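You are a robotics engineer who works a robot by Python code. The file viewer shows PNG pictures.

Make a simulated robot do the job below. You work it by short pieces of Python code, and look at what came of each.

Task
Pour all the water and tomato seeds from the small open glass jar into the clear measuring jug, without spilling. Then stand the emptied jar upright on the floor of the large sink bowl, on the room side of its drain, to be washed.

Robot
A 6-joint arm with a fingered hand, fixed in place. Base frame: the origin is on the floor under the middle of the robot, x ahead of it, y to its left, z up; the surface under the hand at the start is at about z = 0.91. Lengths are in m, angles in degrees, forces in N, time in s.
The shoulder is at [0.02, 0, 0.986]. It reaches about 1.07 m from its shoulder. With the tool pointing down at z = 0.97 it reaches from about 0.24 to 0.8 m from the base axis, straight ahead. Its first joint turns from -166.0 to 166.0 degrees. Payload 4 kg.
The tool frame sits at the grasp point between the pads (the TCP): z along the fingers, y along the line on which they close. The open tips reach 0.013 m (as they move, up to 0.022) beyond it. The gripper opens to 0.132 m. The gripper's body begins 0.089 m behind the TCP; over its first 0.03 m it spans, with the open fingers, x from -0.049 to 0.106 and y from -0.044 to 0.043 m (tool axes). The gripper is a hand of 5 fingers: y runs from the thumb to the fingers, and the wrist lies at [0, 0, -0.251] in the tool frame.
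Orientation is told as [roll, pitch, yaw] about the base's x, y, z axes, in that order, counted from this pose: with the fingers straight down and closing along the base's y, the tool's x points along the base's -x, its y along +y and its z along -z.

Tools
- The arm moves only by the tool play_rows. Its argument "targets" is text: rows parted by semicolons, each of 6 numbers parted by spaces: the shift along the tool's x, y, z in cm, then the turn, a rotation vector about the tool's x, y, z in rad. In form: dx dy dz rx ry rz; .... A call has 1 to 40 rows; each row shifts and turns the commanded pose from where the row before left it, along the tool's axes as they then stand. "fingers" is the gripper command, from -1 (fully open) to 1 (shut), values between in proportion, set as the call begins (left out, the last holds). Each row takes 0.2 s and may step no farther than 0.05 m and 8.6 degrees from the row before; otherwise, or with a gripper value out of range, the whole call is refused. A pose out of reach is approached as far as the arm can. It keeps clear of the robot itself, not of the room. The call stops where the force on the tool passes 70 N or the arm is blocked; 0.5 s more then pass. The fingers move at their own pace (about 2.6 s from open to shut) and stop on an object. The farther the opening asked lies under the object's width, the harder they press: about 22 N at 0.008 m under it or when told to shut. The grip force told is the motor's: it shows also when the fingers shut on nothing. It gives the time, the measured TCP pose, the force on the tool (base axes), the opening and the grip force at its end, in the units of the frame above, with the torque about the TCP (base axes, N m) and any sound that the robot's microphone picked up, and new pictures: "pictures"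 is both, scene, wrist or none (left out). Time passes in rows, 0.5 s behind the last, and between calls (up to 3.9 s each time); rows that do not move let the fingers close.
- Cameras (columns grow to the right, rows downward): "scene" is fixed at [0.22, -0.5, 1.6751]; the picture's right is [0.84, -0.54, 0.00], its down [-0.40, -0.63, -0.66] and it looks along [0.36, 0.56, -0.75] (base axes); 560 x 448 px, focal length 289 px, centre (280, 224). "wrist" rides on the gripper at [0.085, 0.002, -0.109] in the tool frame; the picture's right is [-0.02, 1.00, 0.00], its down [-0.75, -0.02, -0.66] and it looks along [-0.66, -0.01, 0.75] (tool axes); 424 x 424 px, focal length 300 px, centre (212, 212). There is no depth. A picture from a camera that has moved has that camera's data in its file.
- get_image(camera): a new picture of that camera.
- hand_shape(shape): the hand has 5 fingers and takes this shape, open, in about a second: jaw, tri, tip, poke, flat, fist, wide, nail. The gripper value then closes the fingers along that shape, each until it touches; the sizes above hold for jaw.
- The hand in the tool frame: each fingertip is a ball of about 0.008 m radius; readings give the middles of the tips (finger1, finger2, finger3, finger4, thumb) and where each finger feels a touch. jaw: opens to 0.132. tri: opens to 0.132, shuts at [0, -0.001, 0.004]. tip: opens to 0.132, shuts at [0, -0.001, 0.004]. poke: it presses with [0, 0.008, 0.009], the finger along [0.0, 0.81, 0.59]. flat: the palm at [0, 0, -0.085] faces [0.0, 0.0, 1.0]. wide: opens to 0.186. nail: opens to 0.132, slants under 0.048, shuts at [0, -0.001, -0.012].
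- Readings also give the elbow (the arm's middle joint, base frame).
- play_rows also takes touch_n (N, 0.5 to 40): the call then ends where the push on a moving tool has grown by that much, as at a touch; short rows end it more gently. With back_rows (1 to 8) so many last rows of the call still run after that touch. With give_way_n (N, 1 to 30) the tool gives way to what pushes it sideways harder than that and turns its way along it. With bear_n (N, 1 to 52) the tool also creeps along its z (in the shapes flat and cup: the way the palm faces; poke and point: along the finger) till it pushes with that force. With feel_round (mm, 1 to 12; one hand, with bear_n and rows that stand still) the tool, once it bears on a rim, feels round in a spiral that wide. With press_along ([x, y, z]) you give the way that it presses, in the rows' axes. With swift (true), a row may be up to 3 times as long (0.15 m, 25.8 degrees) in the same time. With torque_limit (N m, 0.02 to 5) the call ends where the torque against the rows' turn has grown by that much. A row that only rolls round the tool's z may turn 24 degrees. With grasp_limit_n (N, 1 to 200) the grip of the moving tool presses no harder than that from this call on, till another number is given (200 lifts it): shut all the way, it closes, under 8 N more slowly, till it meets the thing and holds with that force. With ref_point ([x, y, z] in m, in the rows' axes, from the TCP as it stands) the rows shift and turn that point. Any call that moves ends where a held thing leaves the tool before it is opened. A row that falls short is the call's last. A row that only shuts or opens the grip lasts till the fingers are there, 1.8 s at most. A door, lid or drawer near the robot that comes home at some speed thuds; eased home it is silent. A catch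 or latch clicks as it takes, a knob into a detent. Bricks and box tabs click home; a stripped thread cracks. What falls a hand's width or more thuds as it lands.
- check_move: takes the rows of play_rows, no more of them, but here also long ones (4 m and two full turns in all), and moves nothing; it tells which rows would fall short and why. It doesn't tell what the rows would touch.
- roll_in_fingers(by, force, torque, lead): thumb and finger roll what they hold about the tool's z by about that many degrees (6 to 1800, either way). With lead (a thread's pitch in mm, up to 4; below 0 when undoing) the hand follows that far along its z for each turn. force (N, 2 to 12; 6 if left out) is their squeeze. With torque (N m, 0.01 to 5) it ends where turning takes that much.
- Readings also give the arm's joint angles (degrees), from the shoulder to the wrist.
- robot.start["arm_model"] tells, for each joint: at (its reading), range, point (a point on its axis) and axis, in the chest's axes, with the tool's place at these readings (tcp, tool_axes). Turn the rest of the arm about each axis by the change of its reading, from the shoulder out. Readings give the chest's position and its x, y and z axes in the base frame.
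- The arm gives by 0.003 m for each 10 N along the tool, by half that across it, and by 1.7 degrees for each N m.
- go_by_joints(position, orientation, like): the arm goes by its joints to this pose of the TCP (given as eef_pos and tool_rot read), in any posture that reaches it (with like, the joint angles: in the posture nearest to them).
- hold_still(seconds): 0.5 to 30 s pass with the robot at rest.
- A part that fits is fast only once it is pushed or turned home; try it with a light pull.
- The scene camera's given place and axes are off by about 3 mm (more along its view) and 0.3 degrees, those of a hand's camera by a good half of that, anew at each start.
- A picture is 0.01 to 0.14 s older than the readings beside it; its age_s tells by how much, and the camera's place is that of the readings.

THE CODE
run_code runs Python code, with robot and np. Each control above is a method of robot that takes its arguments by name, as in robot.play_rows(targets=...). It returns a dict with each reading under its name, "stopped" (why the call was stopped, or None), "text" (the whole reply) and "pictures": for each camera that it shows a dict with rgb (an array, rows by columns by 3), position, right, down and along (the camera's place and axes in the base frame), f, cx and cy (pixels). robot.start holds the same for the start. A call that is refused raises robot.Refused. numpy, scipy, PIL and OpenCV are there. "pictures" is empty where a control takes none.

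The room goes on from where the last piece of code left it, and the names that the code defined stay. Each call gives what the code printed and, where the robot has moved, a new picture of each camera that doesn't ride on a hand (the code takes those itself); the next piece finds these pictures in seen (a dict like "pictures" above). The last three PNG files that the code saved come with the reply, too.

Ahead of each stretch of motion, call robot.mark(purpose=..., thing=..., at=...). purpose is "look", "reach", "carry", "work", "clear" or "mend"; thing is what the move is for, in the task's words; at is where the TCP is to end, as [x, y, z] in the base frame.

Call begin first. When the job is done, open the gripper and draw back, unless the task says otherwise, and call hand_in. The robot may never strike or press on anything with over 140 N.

Request:
begin()

```text
The code runs in /workdir/runs/start0.
clock: 0.0
eef_pos: [0.3751, -0.045, 1.2936]
tool_rot: [0.1, -0.1, -0.1]
force: [-0.3, 0.0, 0.0]
torque: [0.03, 0.0, 0.0]
opening: 0.1319
gripper_force: 0.2
shape: jaw
fingertips: [[0.0349, 0.0737, 0.0047], [0.0124, 0.0742, 0.0056], [-0.012, 0.074, 0.0042], [-0.0346, 0.0741, 0.0048], [0.0, -0.0764, 0.0024]]
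joint angles: [7.1, -3.4, 0.0, 83.2, 0.1, 100.1, -97.2]
elbow: [0.0304, -0.0027, 1.4395]
chest position: [-0.0001, 0.0003, 0.9852]
chest axes: [[1.0, 0.0, 0.0], [0.0, 1.0, 0.0], [0.0, 0.0, 1.0]]
at 0 s; pictures: scene
```

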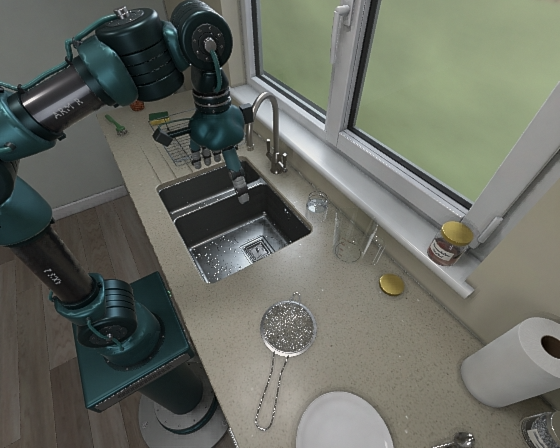

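```python
from PIL import Image
print(robot.start.keys())
print(robot.start['arm_model'])
print(robot.start['text'])
r=robot.get_image(camera='scene'); S=r['pictures']['scene']
w=robot.get_image(camera='wrist'); W=w['pictures']['wrist']
for P in (S,W): print({k:v for k,v in P.items() if k!='rgb'})
def up(rgb,box,k,name):
    im=Image.fromarray(rgb.astype(np.uint8)).crop(box); im=im.resize((im.width*k,im.height*k),Image.BICUBIC); im.save(name)
up(S['rgb'],(0,0,560,448),2,'s.png')
up(S['rgb'],(280,160,420,310),7,'s2.png')
up(W['rgb'],(0,0,424,424),2,'w.png')
```

```text
dict_keys(['stopped', 'text', 'clock', 'eef_pos', 'tool_rot', 'force', 'torque', 'opening', 'gripper_force', 'shape', 'fingertips', 'joint angles', 'elbow', 'chest position', 'chest axes', 'pictures', 'arm_model'])
{'at': [7.07, -3.36, 0.0, 83.21, 0.14, 100.07, -97.21], 'range': [[-164.0, 164.0], [-84.0, 118.0], [0.0, 0.0], [2.0, 147.0], [-84.0, 84.0], [-115.0, 115.0], [-172.0, 172.0]], 'point': [[0.02, 0.0, -0.1761], [0.02, 0.0, 0.0], [0.0121, 0.001, 0.1362], [0.0335, -0.0017, 0.4563], [0.2933, -0.0339, 0.5442], [0.3754, -0.0443, 0.559], [0.3755, -0.0443, 0.489]], 'axis': [[0.0, 0.0, -1.0], [0.1231, 0.9924, 0.0], [0.0, 0.0, 0.0], [0.1231, 0.9924, 0.0], [0.175, -0.0217, -0.9843], [0.1255, 0.9921, 0.0004], [0.0015, 0.0002, -1.0]], 'slides': [False, False, False, False, False, False, False], 'tcp': [0.3758, -0.0442, 0.3077], 'tool_axes': [[-1.0, -0.0001, -0.0015], [-0.0001, 1.0, 0.0002], [0.0015, 0.0002, -1.0]]}
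clock: 0.0
eef_pos: [0.3751, -0.045, 1.2936]
tool_rot: [0.1, -0.1, -0.1]
force: [-0.3, 0.0, 0.0]
torque: [0.03, 0.0, 0.0]
opening: 0.1319
gripper_force: 0.2
shape: jaw
fingertips: [[0.0349, 0.0737, 0.0047], [0.0124, 0.0742, 0.0056], [-0.012, 0.074, 0.0042], [-0.0346, 0.0741, 0.0048], [0.0, -0.0764, 0.0024]]
joint angles: [7.1, -3.4, 0.0, 83.2, 0.1, 100.1, -97.2]
elbow: [0.0304, -0.0027, 1.4395]
chest position: [-0.0001, 0.0003, 0.9852]
chest axes: [[1.0, 0.0, 0.0], [0.0, 1.0, 0.0], [0.0, 0.0, 1.0]]
{'position': array([ 0.22  , -0.5   ,  1.6751]), 'right': array([ 0.8441, -0.5362,  0.    ]), 'down': array([-0.4013, -0.6317, -0.6632]), 'along': array([ 0.3556,  0.5598, -0.7484]), 'f': 288.7, 'cx': 280.0, 'cy': 224.0, 'age_s': 0.064}
{'position': array([ 0.2915, -0.0421,  1.4023]), 'right': array([1.970e-02, 9.998e-01, 5.000e-04]), 'down': array([ 0.7516, -0.0151,  0.6595]), 'along': array([ 0.6594, -0.0127, -0.7518]), 'f': 299.8, 'cx': 212.0, 'cy': 212.0, 'age_s': 0.083}
at 0 s; pictures: s.png, s2.png, w.png
```

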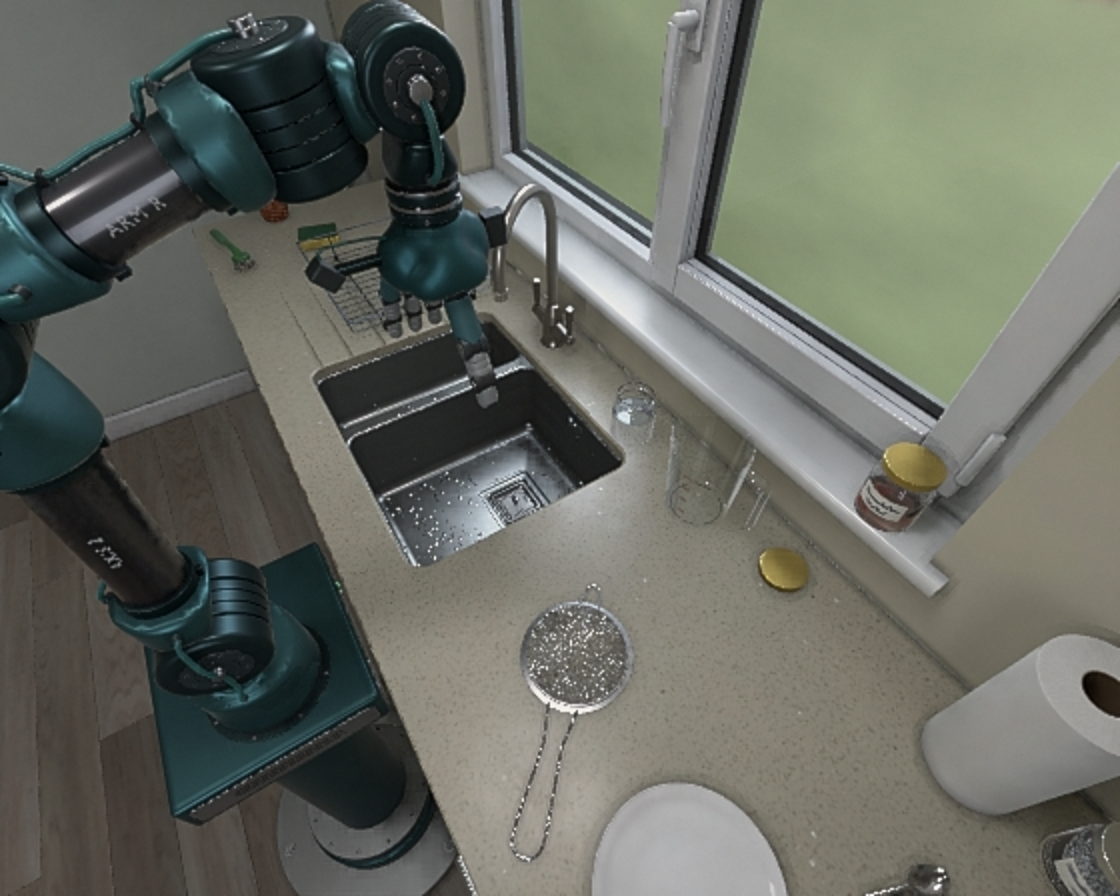

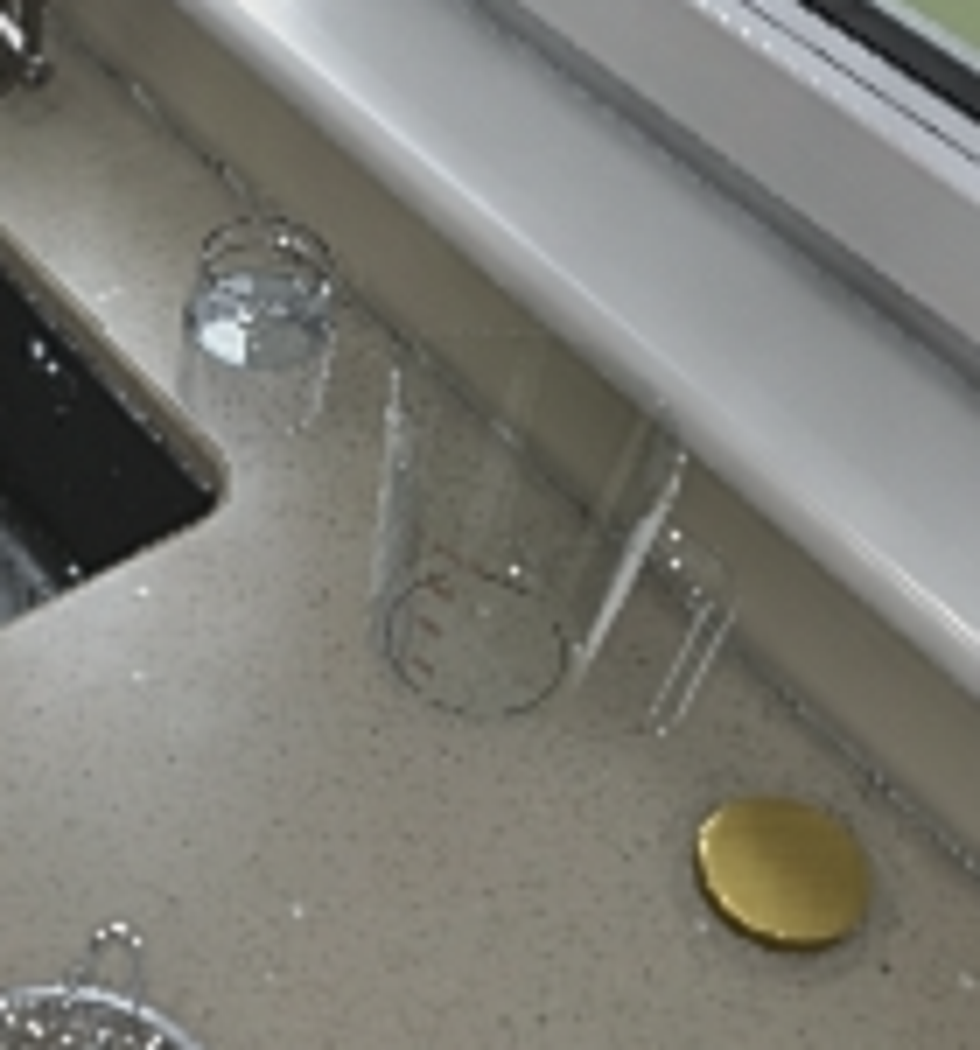

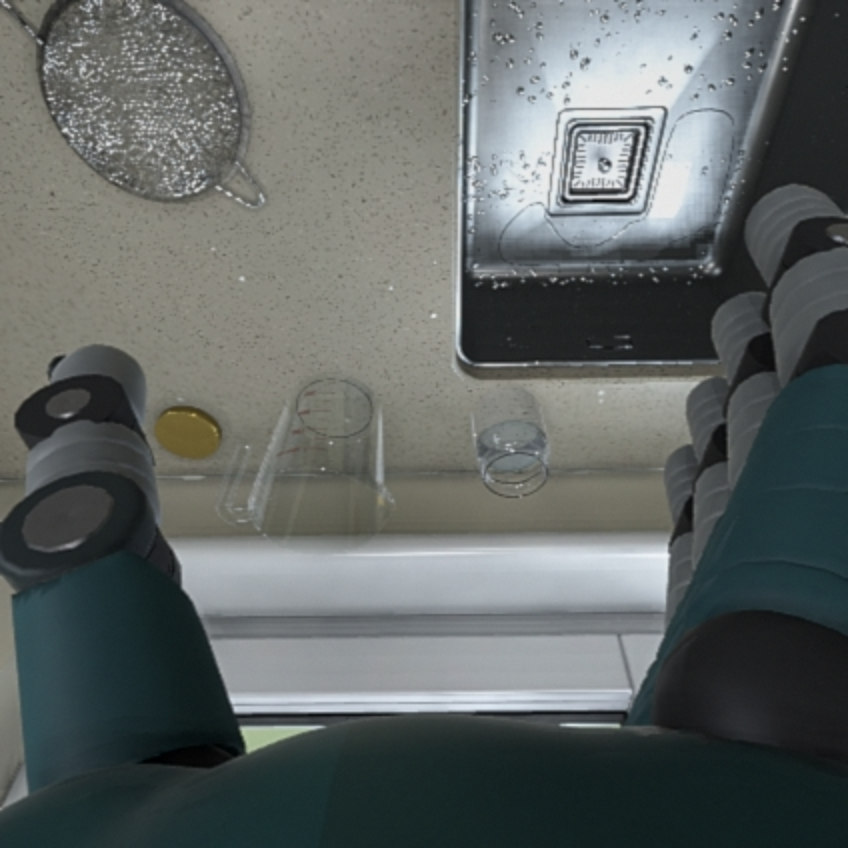

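```python
def avg(cam,n=8):
    ps=[robot.get_image(camera=cam)['pictures'][cam] for _ in range(n)]
    P=dict(ps[0]); P['rgb']=np.mean([p['rgb'].astype(float) for p in ps],0)
    print('noise',np.std(ps[0]['rgb'].astype(float)-ps[1]['rgb']))
    return P
S0=avg('scene'); W0=avg('wrist')
from PIL import ImageDraw
def ray(P,u,v):
    d=P['along']+P['right']*(u-P['cx'])/P['f']+P['down']*(v-P['cy'])/P['f']; return d/np.linalg.norm(d)
def onz(P,u,v,z):
    d=ray(P,u,v); return P['position']+d*(z-P['position'][2])/d[2]
def proj(P,X):
    X=np.asarray(X)-P['position']; z=X@P['along']
    return np.stack([P['cx']+P['f']*(X@P['right'])/z,P['cy']+P['f']*(X@P['down'])/z],-1)
def tri(*obs):
    A=np.zeros((3,3));b=np.zeros(3)
    for P,u,v in obs:
        d=ray(P,u,v);M=np.eye(3)-np.outer(d,d);A+=M;b+=M@P['position']
    X=np.linalg.solve(A,b)
    return X,[np.round(proj(P,X)-[u,v],1) for P,u,v in obs]
def show(P,box,k,name,curves=(),gain=None,grid=10):
    a=P['rgb'].astype(float)[box[1]:box[3],box[0]:box[2]]
    if gain: a=(a-a.mean())*gain+128
    im=Image.fromarray(np.clip(a,0,255).astype(np.uint8)); im=im.resize((im.width*k,im.height*k),Image.BICUBIC)
    d=ImageDraw.Draw(im)
    if grid:
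        for u in range((box[0]//grid+1)*grid,box[2],grid):
            d.line([((u-box[0])*k,0),((u-box[0])*k,8)],fill='yellow'); d.text(((u-box[0])*k+2,8),str(u),fill='yellow')
        for v in range((box[1]//grid+1)*grid,box[3],grid):
            d.line([(0,(v-box[1])*k),(8,(v-box[1])*k)],fill='yellow'); d.text((10,(v-box[1])*k-5),str(v),fill='yellow')
    for c in curves:
        for q in proj(P,np.atleast_2d(c)):
            x,y=(q-box[:2])*k; d.ellipse([x-1,y-1,x+1,y+1],fill='red')
    im.save(name)
show(S0,(295,180,405,275),9,'s2.png',gain=2)
show(W0,(100,175,290,290),6,'w.png',gain=2)
```

```text
noise 1.0817005798405246
noise 6.451533881611793
at 0 s; pictures: s2.png, w.png
```

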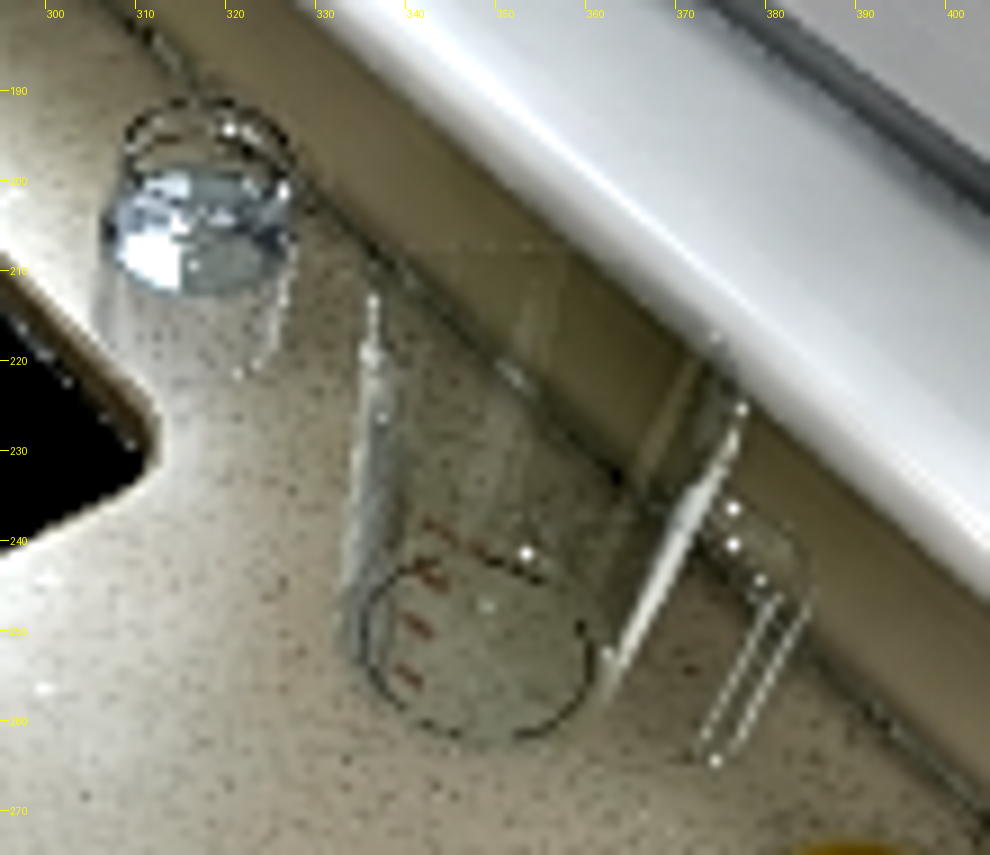

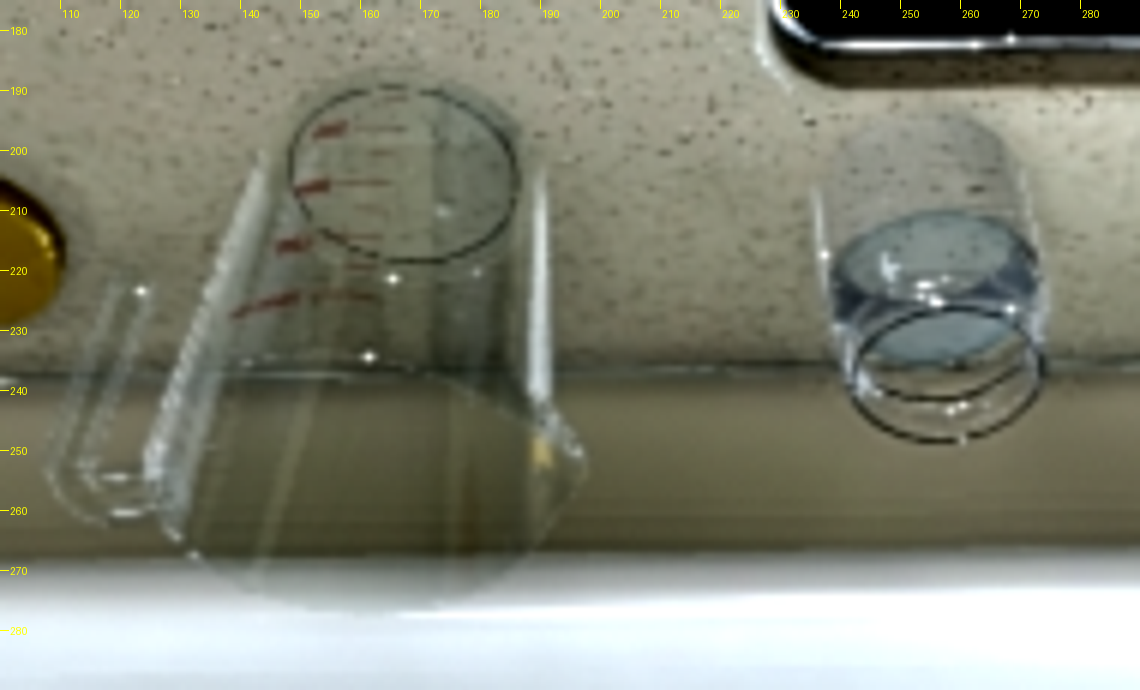

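```python
print('jug base',tri((S0,348,252.2),(W0,167.2,204)))
print('jar top',tri((S0,318.2,198.3),(W0,258,237.3)))
print('jar water',tri((S0,316.5,205.5),(W0,256,223)))
print('lid',tri((S0,391.7,284),(W0,93.7,216.5)))
print('drain',tri((S0,257,250.5),(W0,302,81.5)))
print('strainer loop',tri((S0,296.5,293),(W0,130,101)))
for z in (0.905,0.91,0.915):
    print(z,'jug',onz(S0,348,252.2,z),onz(W0,167.2,204,z))
for n,(u,v) in dict(A=(207,284),B=(313,229),C=(155,188),D=(244,156)).items(): print(n,onz(S0,u,v,.91))
for u,v in [(227,50),(227,170),(240,189),(350,188),(150,236),(280,236)]: print(onz(W0,u,v,.91))
show(S0,(145,130,335,300),6,'s2.png')
show(W0,(210,0,424,200),5,'w.png')
show(S0,(210,60,500,320),4,'s.png',grid=20)
```

```text
jug base (array([ 0.70807716, -0.14717267,  0.90142436]), [array([-0.3,  0.5]), array([0.2, 0.8])])
jar top (array([0.71823665, 0.03981543, 0.99271286]), [array([ 0. , -0.1]), array([-0.1, -0.1])])
jar water (array([0.71437891, 0.03992907, 0.95802001]), [array([-0.1,  0.3]), array([0.2, 0.6])])
lid (array([ 0.73172745, -0.31088964,  0.91323832]), [array([-0.5,  0.7]), array([0.3, 1.1])])
drain (array([0.52248764, 0.15765498, 0.69719405]), [array([-0.3,  0.2]), array([-0.1,  0.7])])
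strainer loop (array([ 0.47868655, -0.18096748,  0.90946966]), [array([-0.3,  0.3]), array([0.1, 0.8])])
0.905 jug [ 0.70792405 -0.14789711  0.905     ] [ 0.70279674 -0.1466046   0.905     ]
0.91 jug [ 0.70475613 -0.15018319  0.91      ] [ 0.69866145 -0.14555388  0.91      ]
0.915 jug [ 0.7015882  -0.15246928  0.915     ] [ 0.69452615 -0.14450316  0.915     ]
A [ 0.2707298  -0.01300458  0.91      ]
B [ 0.66818949 -0.00908554  0.91      ]
C [0.26616376 0.50074568 0.91      ]
D [0.66555944 0.50187054 0.91      ]
[ 0.40445272 -0.02189396  0.91      ]
[ 0.61521754 -0.01910015  0.91      ]
[0.66184002 0.00811202 0.91      ]
[0.66380118 0.2325348  0.91      ]
[ 0.79533864 -0.19749342  0.91      ]
[0.80151219 0.10784147 0.91      ]
at 0 s; pictures: s2.png, w.png, s.png
```

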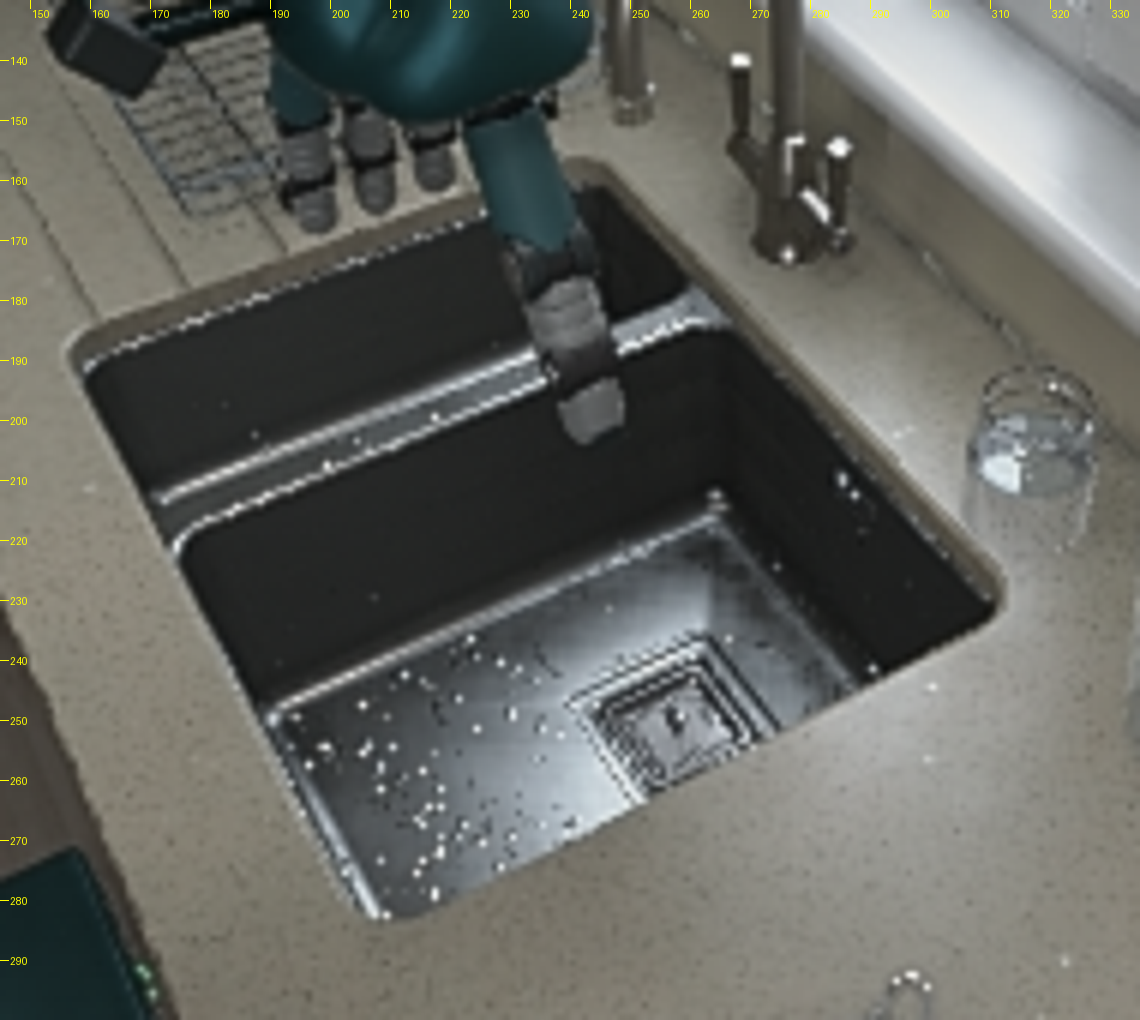

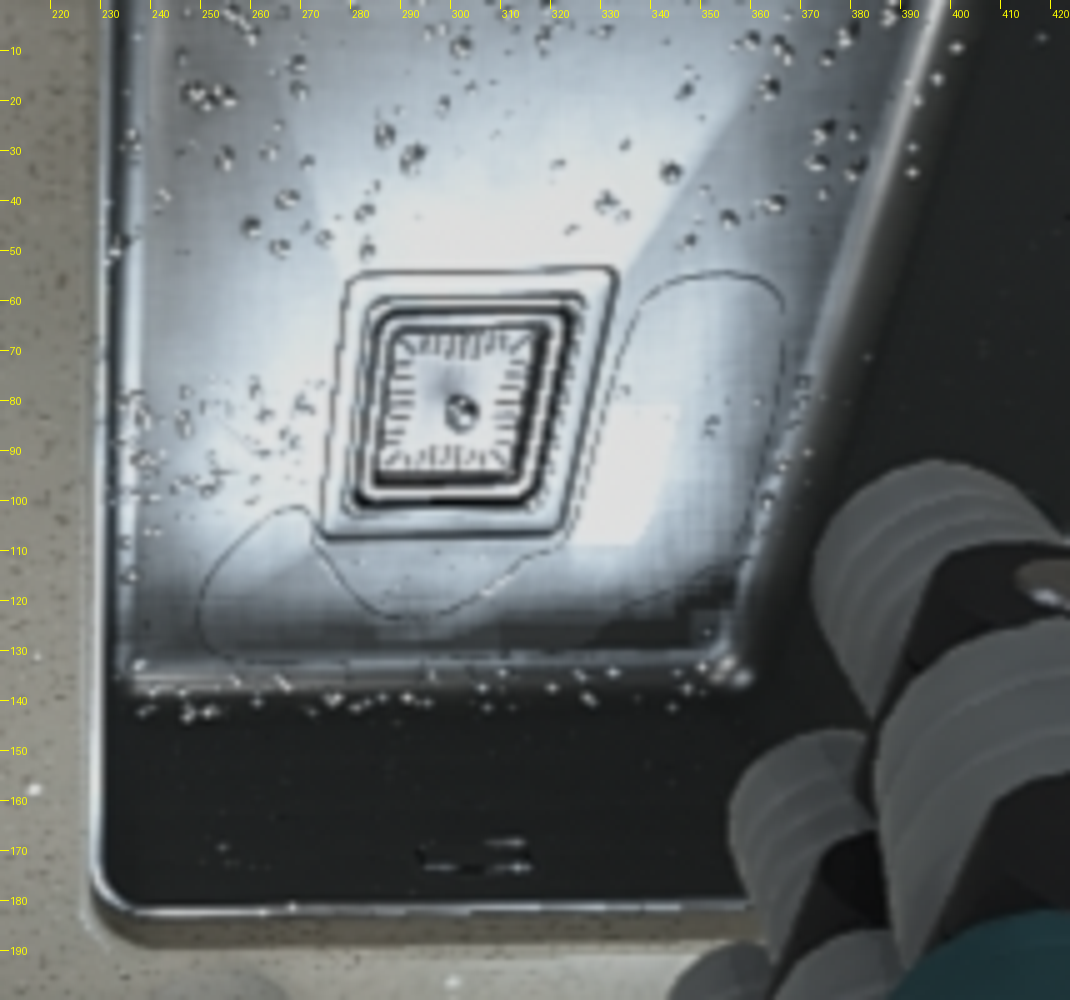

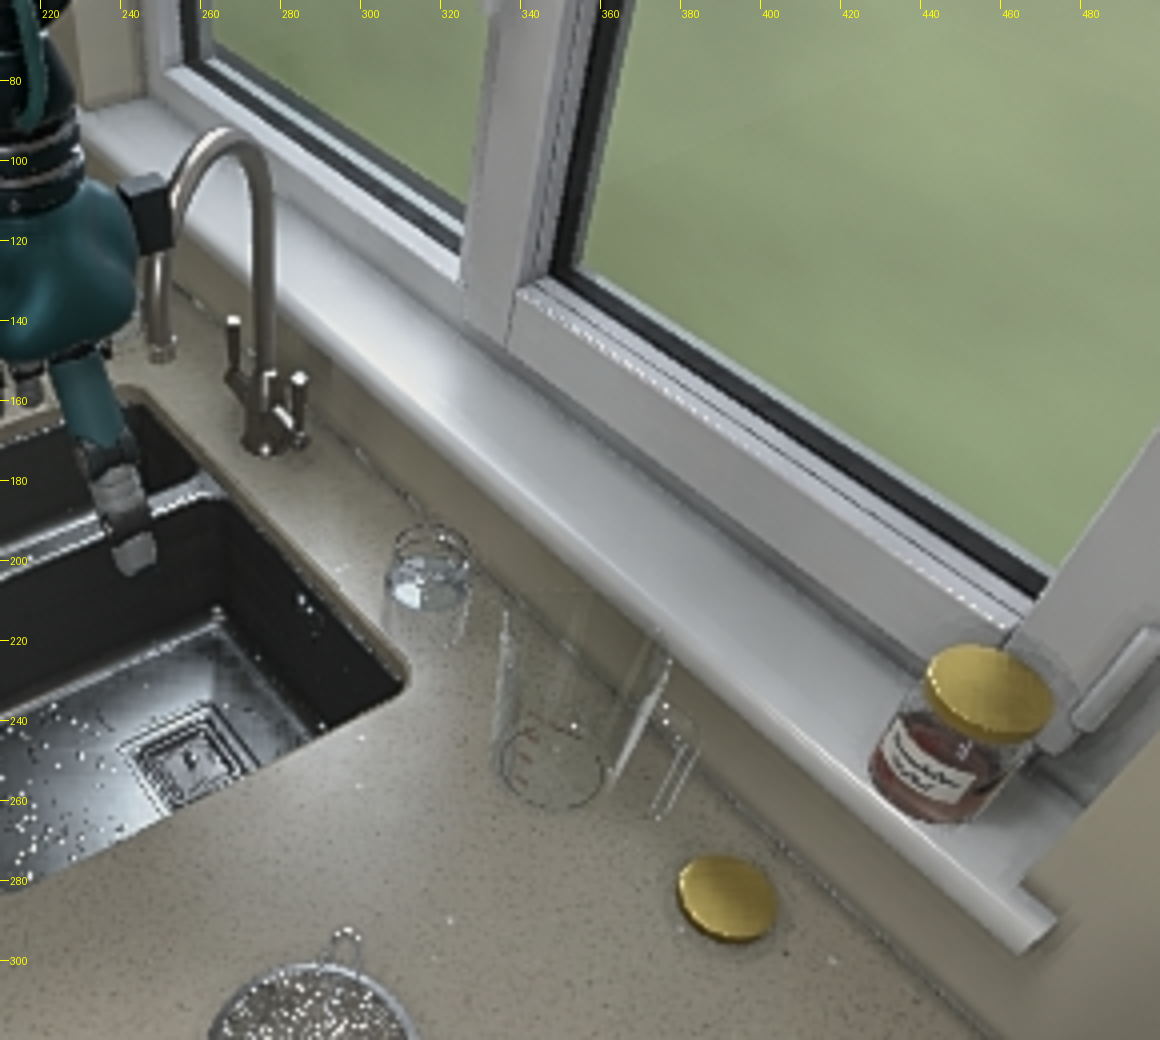

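```python
from scipy.optimize import least_squares, minimize
from scipy.spatial.transform import Rotation as Rot
def circ(c,r,n=60):
    t=np.linspace(0,2*np.pi,n,endpoint=False); return np.array(c)+r*np.stack([np.cos(t),np.sin(t),0*t],1)
def fitc(obs,x0):
    def f(x): return [np.linalg.norm(onz(P,u,v,x[2])[:2]-x[:2])-x[3] for P,pts in obs for u,v in pts]
    s=least_squares(f,x0); return s.x.round(4),np.abs(s.fun).max().round(4)
sp=lambda pts:[(295+x/9,180+y/9) for x,y in pts]
wp=lambda pts:[(100+x/6,175+y/6) for x,y in pts]
print('jartop',fitc([(S0,sp([(127,145),(160,110),(205,100),(255,115),(292,160)])),(W0,wp([(850,385),(880,430),(940,441),(1010,420),(1045,365),(1015,320),(950,308),(890,330)]))],[.718,.04,.99,.03]))
print('water',fitc([(S0,sp([(105,225),(140,278),(200,295),(260,280),(290,235),(190,166)])),(W0,wp([(833,290),(870,235),(955,210),(1020,235),(1038,275),(920,365)]))],[.718,.04,.96,.03]))
print('jugbase',fitc([(S0,sp([(363,635),(385,700),(480,741),(560,715),(592,660),(520,572),(410,570)])),(W0,wp([(290,165),(320,110),(390,87),(470,108),(517,180),(490,238),(415,262),(330,232)]))],[.706,-.148,.91,.04]))
print('jugtop',fitc([(S0,sp([(420,248),(540,247),(742,410),(715,340)])),(W0,wp([(160,520),(195,557),(280,600),(370,615),(460,598),(530,545),(380,368),(260,368)]))],[.706,-.148,1.04,.055]))
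# sill front (lower) edge : line parallel to y
def liney(obs,x0):
    def f(x): return [onz(P,u,v,x[1])[0]-x[0] for P,pts in obs for u,v in pts]
    s=least_squares(f,x0); return s.x.round(4),s.fun.round(4)
print('sill',liney([(S0,sp([(300,0),(990,600)])+[(465,298)]),(W0,wp([(20,560),(1100,548)]))],[.77,1.0]))
print('wall',liney([(S0,sp([(100,0),(990,820)])),(W0,wp([(20,378),(1100,368)]))],[.8,.91]))
print('sink corner',tri((S0,264.3,214),(W0,356,134)))
print('drain corner1',tri((S0,239,246.5),(W0,333.5,53.5)),'\n2',tri((S0,262.5,235),(W0,322.5,106.5)))
print('tap base',onz(S0,276,170,.907))
M=robot.start['arm_model']; CH=np.array([0,0,.9855])
J=[0,1,3,4,5,6]; q0=np.array(M['at'])[J]; AX=np.array(M['axis'])[J]; AX/=np.linalg.norm(AX,axis=1)[:,None]; PT=np.array(M['point'])[J]+CH
RNG=np.array(M['range'])[J]; R0=Rot.from_matrix(np.array(M['tool_axes']).T).as_matrix(); T0=np.array(M['tcp'])+CH
def rod(a,t):
    K=np.array([[0,-a[2],a[1]],[a[2],0,-a[0]],[-a[1],a[0],0]]); return np.eye(3)+np.sin(t)*K+(1-np.cos(t))*K@K
def fk(q):
    R=np.eye(3);t=np.zeros(3);L=[]
    for i in range(6):
        Ri=rod(AX[i],np.radians(q[i]-q0[i])); t=t+R@(PT[i]-Ri@PT[i]); R=R@Ri; L.append((R,t))
    return R@T0+t,R@R0,L
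def seg(a,b,n=20): return np.linspace(a,b,n)
show(S0,(0,0,300,230),4,'s.png',curves=[seg(PT[1],PT[2]),seg(PT[2],PT[3]),seg(PT[3],PT[4]),seg(PT[4],T0,26),seg(PT[3]-.08*AX[3],PT[3]+.08*AX[3],17),seg(PT[4]-.06*AX[4],PT[4]+.06*AX[4],13),W0['position']],grid=20)
for p in (PT[2],PT[3],PT[4],T0+[0,0,.12]): print(p,'mm/px',1000*((p-S0['position'])@S0['along'])/S0['f'])
```

```text
jartop (array([0.7169, 0.0395, 0.9964, 0.0315]), np.float64(0.0016))
water (array([0.716 , 0.0403, 0.9575, 0.0358]), np.float64(0.0021))
jugbase (array([ 0.7075, -0.1463,  0.9029,  0.0409]), np.float64(0.0023))
jugtop (array([ 0.703 , -0.1452,  1.055 ,  0.0589]), np.float64(0.0064))
sill (array([0.8067, 0.9949]), array([-0.0003, -0.0008,  0.0011, -0.0005,  0.0005]))
wall (array([0.812 , 0.8997]), array([-0.0014,  0.0014, -0.0015,  0.0015]))
sink corner (array([0.64948761, 0.31327648, 0.70796898]), [array([-0.2,  0.3]), array([0. , 0.7])])
drain corner1 (array([0.46581361, 0.21265468, 0.70278165]), [array([-0.5,  0.3]), array([-0.3,  1.4])]) 
2 (array([0.58280844, 0.21752957, 0.69676963]), [array([-0.4,  0.4]), array([-0.1,  1.2])])
tap base [0.73542741 0.34318653 0.907     ]
[ 0.0335 -0.0017  1.4418] mm/px 1.3412908209213716
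[ 0.2933 -0.0339  1.5297] mm/px 1.3709927952892276
[ 0.3754 -0.0443  1.5445] mm/px 1.4135855213023898
[ 0.3758 -0.0442  1.4132] mm/px 1.7546424662279176
at 0 s; pictures: s.png
```

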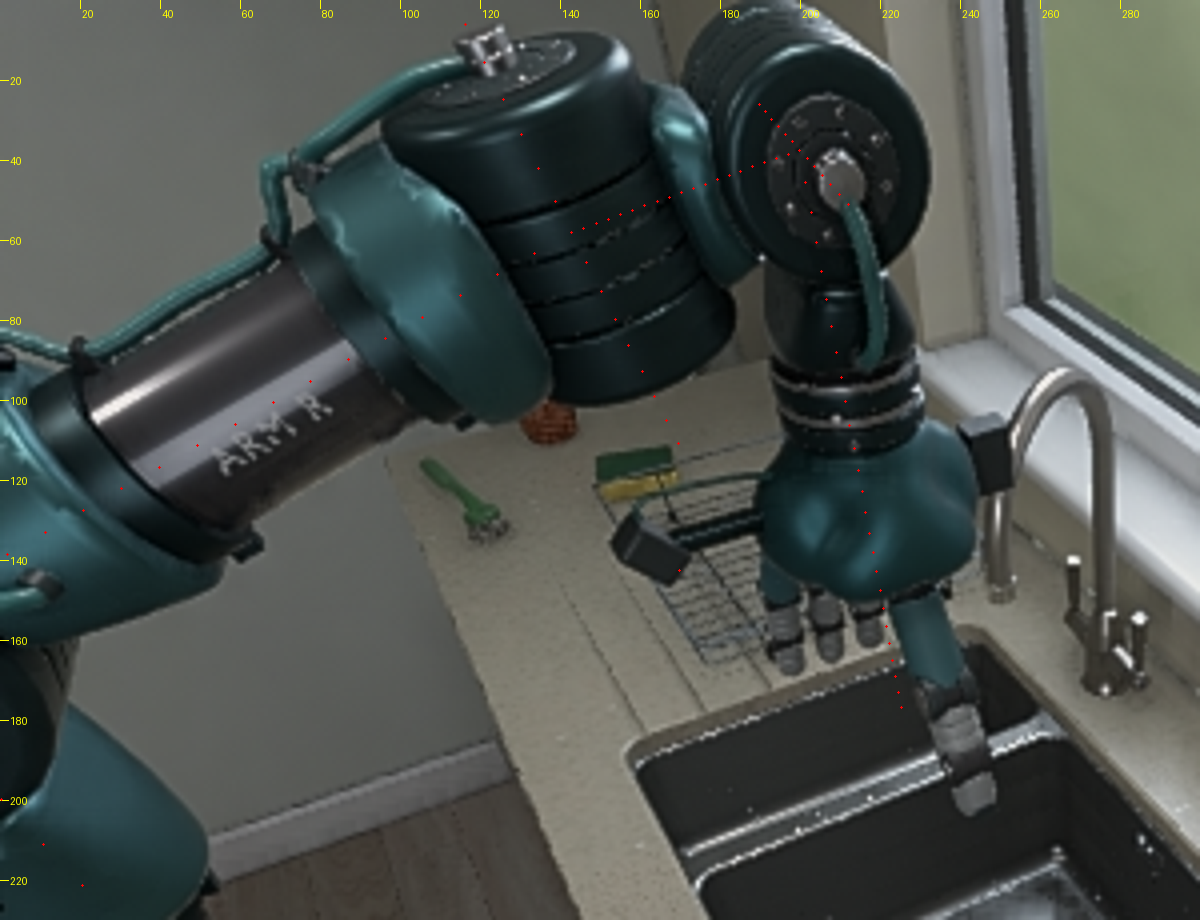

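```python
def ony(P,u,v,y):
    d=ray(P,u,v); return P['position']+d*(y-P['position'][1])/d[1]
print('small box',[ (ony(S0,u,v,-.044)-T0).round(3) for u,v in [(246,113),(252,103),(254,122)]])
print('tap',[ony(S0,u,v,.343).round(3) for u,v in [(250,149),(250,125),(266,93),(276,110),(276,150)]])
print('lever',[ony(S0,285,154,y).round(3) for y in (.27,.28,.29)])
print('divider',[onz(S0,u,v,.88).round(3) for u,v in [(176,220),(260,185),(172,213),(260,178)]])
print('floor', [onz(S0,u,v,.705).round(3) for u,v in [(190,250),(208,282),(264,214)]])
def Rg(az,al):
    a=np.radians(al); z=np.array([np.sin(a),0,-np.cos(a)]); y=np.array([0,1.,0]); x=np.cross(y,z)
    return rod([0,0,1],np.radians(az))@np.stack([x,y,z],1)
def ik(p,R,qi):
    def f(q):
        a,B,_=fk(q); return np.r_[(a-p)*3,Rot.from_matrix(B@R.T).as_rotvec()]
    s=least_squares(f,np.clip(qi,RNG[:,0]+.01,RNG[:,1]-.01),bounds=(RNG[:,0],RNG[:,1])); return s.x,np.linalg.norm(s.fun)
JAR=np.array([.7165,.0398,.903]); JUG=np.array([.705,-.146,1.055])
for al in (40,45,50):
  for az in (0,-15,-30):
    print('grasp',al,az,*[np.round(v,3) for v in ik(JAR+[0,0,.052],Rg(az,al),q0)])
def pourpose(tau,paz,beta,al,lip,hup=.04,rl=.031):
    P=np.array([np.cos(np.radians(paz)),np.sin(np.radians(paz)),0]); ax=np.cross([0,0,1],P)
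    Rt=rod(ax,np.radians(tau)); R=Rt@Rg(paz+beta,al)
    return lip-Rt@(np.array([0,0,hup])+rl*P),R
for paz,beta in ((-90,45),(-105,30),(-120,30),(-120,45),(-110,40)):
    q=q0.copy(); print(paz,beta)
    P=np.array([np.cos(np.radians(paz)),np.sin(np.radians(paz)),0])
    for tau in (0,30,50,70,90,110,130,140):
        p,R=pourpose(tau,paz,beta,45,JUG-.025*P+[0,0,np.interp(tau,[0,50,90],[.06,.045,.03])]); q,e=ik(p,R,q); print('  ',tau,p.round(3),q.round(0),round(e,3),(p-.251*R[:,2]).round(3))
for az in (-70,-90,-105,-120,-135):
    p=np.array([.385,.15,.757]);R=Rg(az,45);q,e=ik(p,R,q0);L=fk(q)[2]
    print('sink',az,q.round(0),round(e,3),[(L[i][0]@PT[i]+L[i][1]).round(3) for i in (2,3,4)],(L[4][0]@AX[4]).round(2))
```

```text
small box [array([0.06 , 0.   , 0.122]), array([0.074, 0.   , 0.137]), array([0.075, 0.   , 0.1  ])]
tap [array([0.622, 0.343, 1.052]), array([0.631, 0.343, 1.147]), array([0.7  , 0.343, 1.243]), array([0.739, 0.343, 1.173]), array([0.737, 0.343, 1.006])]
lever [array([0.732, 0.27 , 1.032]), array([0.738, 0.28 , 1.024]), array([0.745, 0.29 , 1.015])]
divider [array([0.281, 0.319, 0.88 ]), array([0.644, 0.323, 0.88 ]), array([0.281, 0.363, 0.88 ]), array([0.667, 0.363, 0.88 ])]
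floor [array([0.288, 0.304, 0.705]), array([0.291, 0.123, 0.705]), array([0.652, 0.318, 0.705])]
grasp 40 0 [ -4.73   28.354 105.642   3.054   6.095 -86.692] 0.0
grasp 40 -15 [-11.112  29.745 103.476  16.661   9.382 -72.208] 0.0
grasp 40 -30 [-16.326  32.862  98.357  29.001  16.485 -60.193] 0.0
grasp 45 0 [ -4.948  27.966 109.435   3.498  -2.286 -86.351] 0.0
grasp 45 -15 [-12.212  29.553 107.037  18.872   1.671 -70.585] 0.0
grasp 45 -30 [-17.948  33.021 101.394  32.217  10.    -58.148] 0.0
grasp 50 0 [ -5.183  27.986 112.912   4.037 -10.753 -85.903] 0.0
grasp 50 -15 [-13.356  29.789 110.285  21.457  -5.992 -68.513] 0.0
grasp 50 -30 [-19.554  33.593 104.133  35.745   3.711 -55.645] 0.0
-90 45
   0 [ 0.705 -0.09   1.075] [ -9.  27.  91.  39.  26. -65.] 0.0 [0.579 0.035 1.252]
   30 [ 0.705 -0.074  1.087] [  5.  23.  88.   3.  39. -44.] 0.0 [ 0.579 -0.054  1.303]
   50 [ 0.705 -0.07   1.098] [ 17.  25.  83. -28.  42. -23.] 0.0 [ 0.58  -0.126  1.308]
   70 [ 0.705 -0.073  1.108] [ 26.  32.  77. -56.  37.  -3.] 0.0 [ 0.58  -0.197  1.287]
   90 [ 0.705 -0.081  1.116] [ 32.  40.  71. -76.  27.  12.] 0.0 [ 0.58  -0.258  1.241]
   110 [ 0.705 -0.094  1.128] [ 35.  44.  74. -84.  13.  17.] 0.068 [ 0.58  -0.304  1.185]
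   130 [ 0.705 -0.11   1.134] [ 35.  45.  81. -84.  -0.  22.] 0.235 [ 0.58  -0.327  1.117]
   140 [ 0.705 -0.119  1.136] [ 34.  46.  81. -84.  -7.  27.] 0.317 [ 0.58  -0.329  1.08 ]
-105 30
   0 [ 0.719 -0.092  1.075] [-14.  47.  53.  79.  44. -76.] 0.0 [0.674 0.08  1.252]
   30 [ 0.724 -0.077  1.087] [ -3.  33.  68.  31.  58. -36.] 0.0 [ 0.649 -0.011  1.317]
   50 [ 0.725 -0.073  1.098] [ 10.  29.  72. -12.  56.  -4.] 0.0 [ 0.629 -0.086  1.33 ]
   70 [ 0.724 -0.075  1.108] [ 21.  32.  71. -45.  47.  19.] 0.0 [ 0.609 -0.163  1.313]
   90 [ 0.722 -0.083  1.116] [ 29.  37.  71. -66.  32.  30.] 0.0 [ 0.59  -0.232  1.27 ]
   110 [ 0.718 -0.096  1.128] [ 35.  43.  71. -80.  17.  35.] 0.0 [ 0.576 -0.285  1.212]
   130 [ 0.714 -0.112  1.134] [ 36.  45.  79. -84.   1.  33.] 0.111 [ 0.568 -0.315  1.138]
   140 [ 0.712 -0.12   1.136] [ 35.  46.  82. -84.  -6.  34.] 0.208 [ 0.566 -0.321  1.098]
-120 30
   0 [ 0.733 -0.098  1.075] [-13.  50.  49.  84.  45. -70.] 0.144 [0.733 0.08  1.252]
   30 [ 0.741 -0.084  1.087] [ -6.  45.  46.  62.  67. -50.] 0.0 [ 6.860e-01 -1.000e-03  1.317e+00]
   50 [ 0.743 -0.081  1.098] [ 6. 32. 68.  1. 58.  3.] 0.0 [ 0.647 -0.068  1.33 ]
   70 [ 0.742 -0.083  1.108] [ 17.  29.  76. -30.  43.  23.] 0.0 [ 0.608 -0.137  1.313]
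   90 [ 0.737 -0.09   1.116] [ 26.  30.  82. -48.  24.  30.] 0.0 [ 0.572 -0.199  1.27 ]
   110 [ 0.731 -0.101  1.128] [ 33.  34.  87. -64.   7.  30.] 0.0 [ 0.544 -0.247  1.212]
   130 [ 0.723 -0.115  1.134] [ 37.  41.  91. -79.  -9.  27.] 0.0 [ 0.529 -0.274  1.138]
   140 [ 0.718 -0.123  1.136] [ 37.  44.  92. -84. -16.  25.] 0.044 [ 0.526 -0.279  1.098]
-120 45
   0 [ 0.733 -0.098  1.075] [-13.  51.  44.  83.  45. -83.] 0.0 [0.687 0.074 1.252]
   30 [ 0.741 -0.084  1.087] [ -4.  32.  72.  31.  48. -31.] 0.0 [ 0.642 -0.004  1.303]
   50 [ 0.743 -0.081  1.098] [ 6. 26. 81. -0. 40. -8.] 0.0 [ 0.606 -0.066  1.308]
   70 [ 0.742 -0.083  1.108] [ 16.  24.  88. -24.  25.   6.] 0.0 [ 0.571 -0.127  1.287]
   90 [ 0.737 -0.09   1.116] [ 25.  26.  94. -42.   9.  12.] 0.0 [ 0.54  -0.181  1.241]
   110 [ 0.731 -0.101  1.128] [ 31.  31.  98. -59.  -7.  13.] 0.0 [ 0.517 -0.22   1.185]
   130 [ 0.723 -0.115  1.134] [ 35.  39. 101. -76. -22.   9.] 0.0 [ 0.506 -0.24   1.117]
   140 [ 0.718 -0.123  1.136] [ 35.  43. 101. -84. -28.   7.] 0.027 [ 0.505 -0.242  1.08 ]
-110 40
   0 [ 0.724 -0.093  1.075] [-14.  43.  61.  70.  42. -70.] 0.0 [0.663 0.073 1.252]
   30 [ 0.73  -0.078  1.087] [ -2.  30.  75.  25.  49. -33.] 0.0 [ 0.632 -0.012  1.309]
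   50 [ 0.731 -0.075  1.098] [ 9. 26. 79. -8. 45. -9.] 0.0 [ 0.607 -0.082  1.316]
   70 [ 0.73  -0.077  1.108] [ 20.  27.  82. -35.  34.   7.] 0.0 [ 0.582 -0.151  1.296]
   90 [ 0.727 -0.085  1.116] [ 28.  31.  85. -54.  20.  15.] 0.0 [ 0.559 -0.213  1.252]
   110 [ 0.723 -0.097  1.128] [ 34.  37.  87. -70.   5.  19.] 0.0 [ 0.543 -0.259  1.195]
   130 [ 0.717 -0.112  1.134] [ 37.  44.  88. -84.  -8.  18.] 0.002 [ 0.534 -0.283  1.125]
   140 [ 0.714 -0.121  1.136] [ 36.  44.  90. -84. -15.  21.] 0.111 [ 0.532 -0.287  1.087]
sink -70 [-53.  47. 127.  42.  27.  21.] 0.0 [array([0.235, 0.29 , 1.265]), array([0.275, 0.345, 0.997]), array([0.324, 0.317, 0.935])] [-0.56  0.5  -0.66]
sink -90 [-48.  49. 118.  40.  43.  28.] 0.0 [array([0.266, 0.276, 1.254]), array([0.335, 0.352, 0.997]), array([0.385, 0.328, 0.935])] [-0.47  0.62 -0.62]
sink -105 [-44.  50. 112.  37.  53.  36.] 0.0 [array([0.292, 0.259, 1.245]), array([0.381, 0.344, 0.998]), array([0.431, 0.322, 0.935])] [-0.41  0.71 -0.57]
sink -120 [-39.  51. 107.  32.  61.  46.] 0.0 [array([0.317, 0.236, 1.24 ]), array([0.425, 0.322, 1.001]), array([0.474, 0.304, 0.935])] [-0.37  0.79 -0.49]
sink -135 [-33.  51. 104.  23.  67.  60.] 0.0 [array([0.34 , 0.205, 1.238]), array([0.466, 0.286, 1.005]), array([0.511, 0.276, 0.935])] [-0.36  0.86 -0.35]
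at 0 s; pictures: none, as the robot has not moved
```

```python
RREF=np.diag([-1.,1,-1])
def meas(r): return np.array(r['eef_pos']),Rot.from_euler('xyz',r['tool_rot'],degrees=True).as_matrix()@RREF
def getq(r): return np.array(r['joint angles'])[J]
CMD=list(meas(robot.start))
def rows(poses,start=None):
    p,R=start or CMD; out=[]
    for p2,R2 in poses:
        d=R.T@(p2-p); w=Rot.from_matrix(R.T@R2).as_rotvec()
        assert np.linalg.norm(d)<=.0499 and np.degrees(np.linalg.norm(w))<=8.55,(np.linalg.norm(d),np.degrees(np.linalg.norm(w)))
        out.append(' '.join(f'{v:.4f}' for v in d*100)+' '+' '.join(f'{v:.5f}' for v in w)); p,R=p2,R2
    return '; '.join(out)
def play(poses,**k):
    global CMD,last
    r=robot.play_rows(targets=rows(poses),**k); last=r
    p,R=meas(r)
    CMD=[p,R] if r['stopped'] else list(poses[-1])
    print(r['text']); print('err mm',((p-poses[-1][0])*1000).round(1),'deg',np.degrees(Rot.from_matrix(R@poses[-1][1].T).as_rotvec()).round(2))
    return r
def slerp(A,B,s): return A@Rot.from_rotvec(s*Rot.from_matrix(A.T@B).as_rotvec()).as_matrix()
def ease(n): t=np.arange(1,n+1)/n; return .5-.5*np.cos(np.pi*t)
def line(a,b,n): return [(a[0]+(b[0]-a[0])*s,slerp(a[1],b[1],s)) for s in ease(n)]
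AL=45; RG=Rg(-15,AL); PG=JAR+[0,0,.052]; PRE=PG-.12*RG[:,2]
path=line(CMD,(PRE,RG),15)
print(robot.check_move(targets=rows(path))['text'])
robot.mark(purpose='reach',thing='small open glass jar',at=PG.round(3).tolist())
r=play(path)
W1=avg('wrist'); print({k:v for k,v in W1.items() if k!='rgb'})
show(W1,(0,0,424,424),2,'w.png',grid=20)
show(W1,(0,0,424,424),2,'w2.png',grid=20,curves=[circ([.7169,.0395,.9964],.0315),circ([.716,.040,.903],.036),circ(JUG,.059),circ([.7075,-.1463,.903],.041)])
```

```text
would fall short: row 4, 5, 6, 7, 8, 9, 10, 11, 12, 13, 14, 15 (row 4: the arm can't take that pose from this posture; short by 0.016 m and 2.0 degrees; another posture of the arm reaches the last pose)
fingertips at the last pose, as now bent (base frame): [[0.633, 0.14, 1.011], [0.649, 0.135, 1.027], [0.666, 0.131, 1.044], [0.681, 0.127, 1.06], [0.618, -0.011, 1.037]]
clock: 1.4
eef_pos: [0.4074, -0.0296, 1.2619]
tool_rot: [-0.3, -5.5, -1.8]
force: [0.0, -0.1, 0.1]
torque: [-0.03, 0.02, 0.02]
opening: 0.1319
gripper_force: 0.1
shape: jaw
fingertips: [[0.0349, 0.0737, 0.0047], [0.0124, 0.0742, 0.0056], [-0.012, 0.074, 0.0042], [-0.0346, 0.0741, 0.0048], [0.0, -0.0764, 0.0024]]
joint angles: [6.5, -3.4, 0.0, 88.7, -9.0, 89.2, -85.6]
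elbow: [0.0325, -0.0007, 1.4436]
out of reach, approached as far as the arm can: row 4 (row 4: the arm can't take that pose from this posture; short by 0.017 m and 2.0 degrees)
joints allow a turn about the tool's z of: [300.0, -130.0]
chest position: [-0.0001, 0.0003, 0.9852]
chest axes: [[1.0, 0.0, 0.0], [0.0, 1.0, 0.0], [0.0, 0.0, 1.0]]
err mm [-227.1  -91.4  222. ] deg [ 5.51 39.2  12.54]
noise 2.4002885870889625
{'position': array([ 0.3139, -0.0257,  1.3625]), 'right': array([ 0.0544,  0.9985, -0.0018]), 'down': array([ 0.6846, -0.036 ,  0.728 ]), 'along': array([ 0.7269, -0.0409, -0.6856]), 'f': 299.8, 'cx': 212.0, 'cy': 212.0, 'age_s': 0.074}
at 1 s; pictures: scene, w.png, w2.png
```

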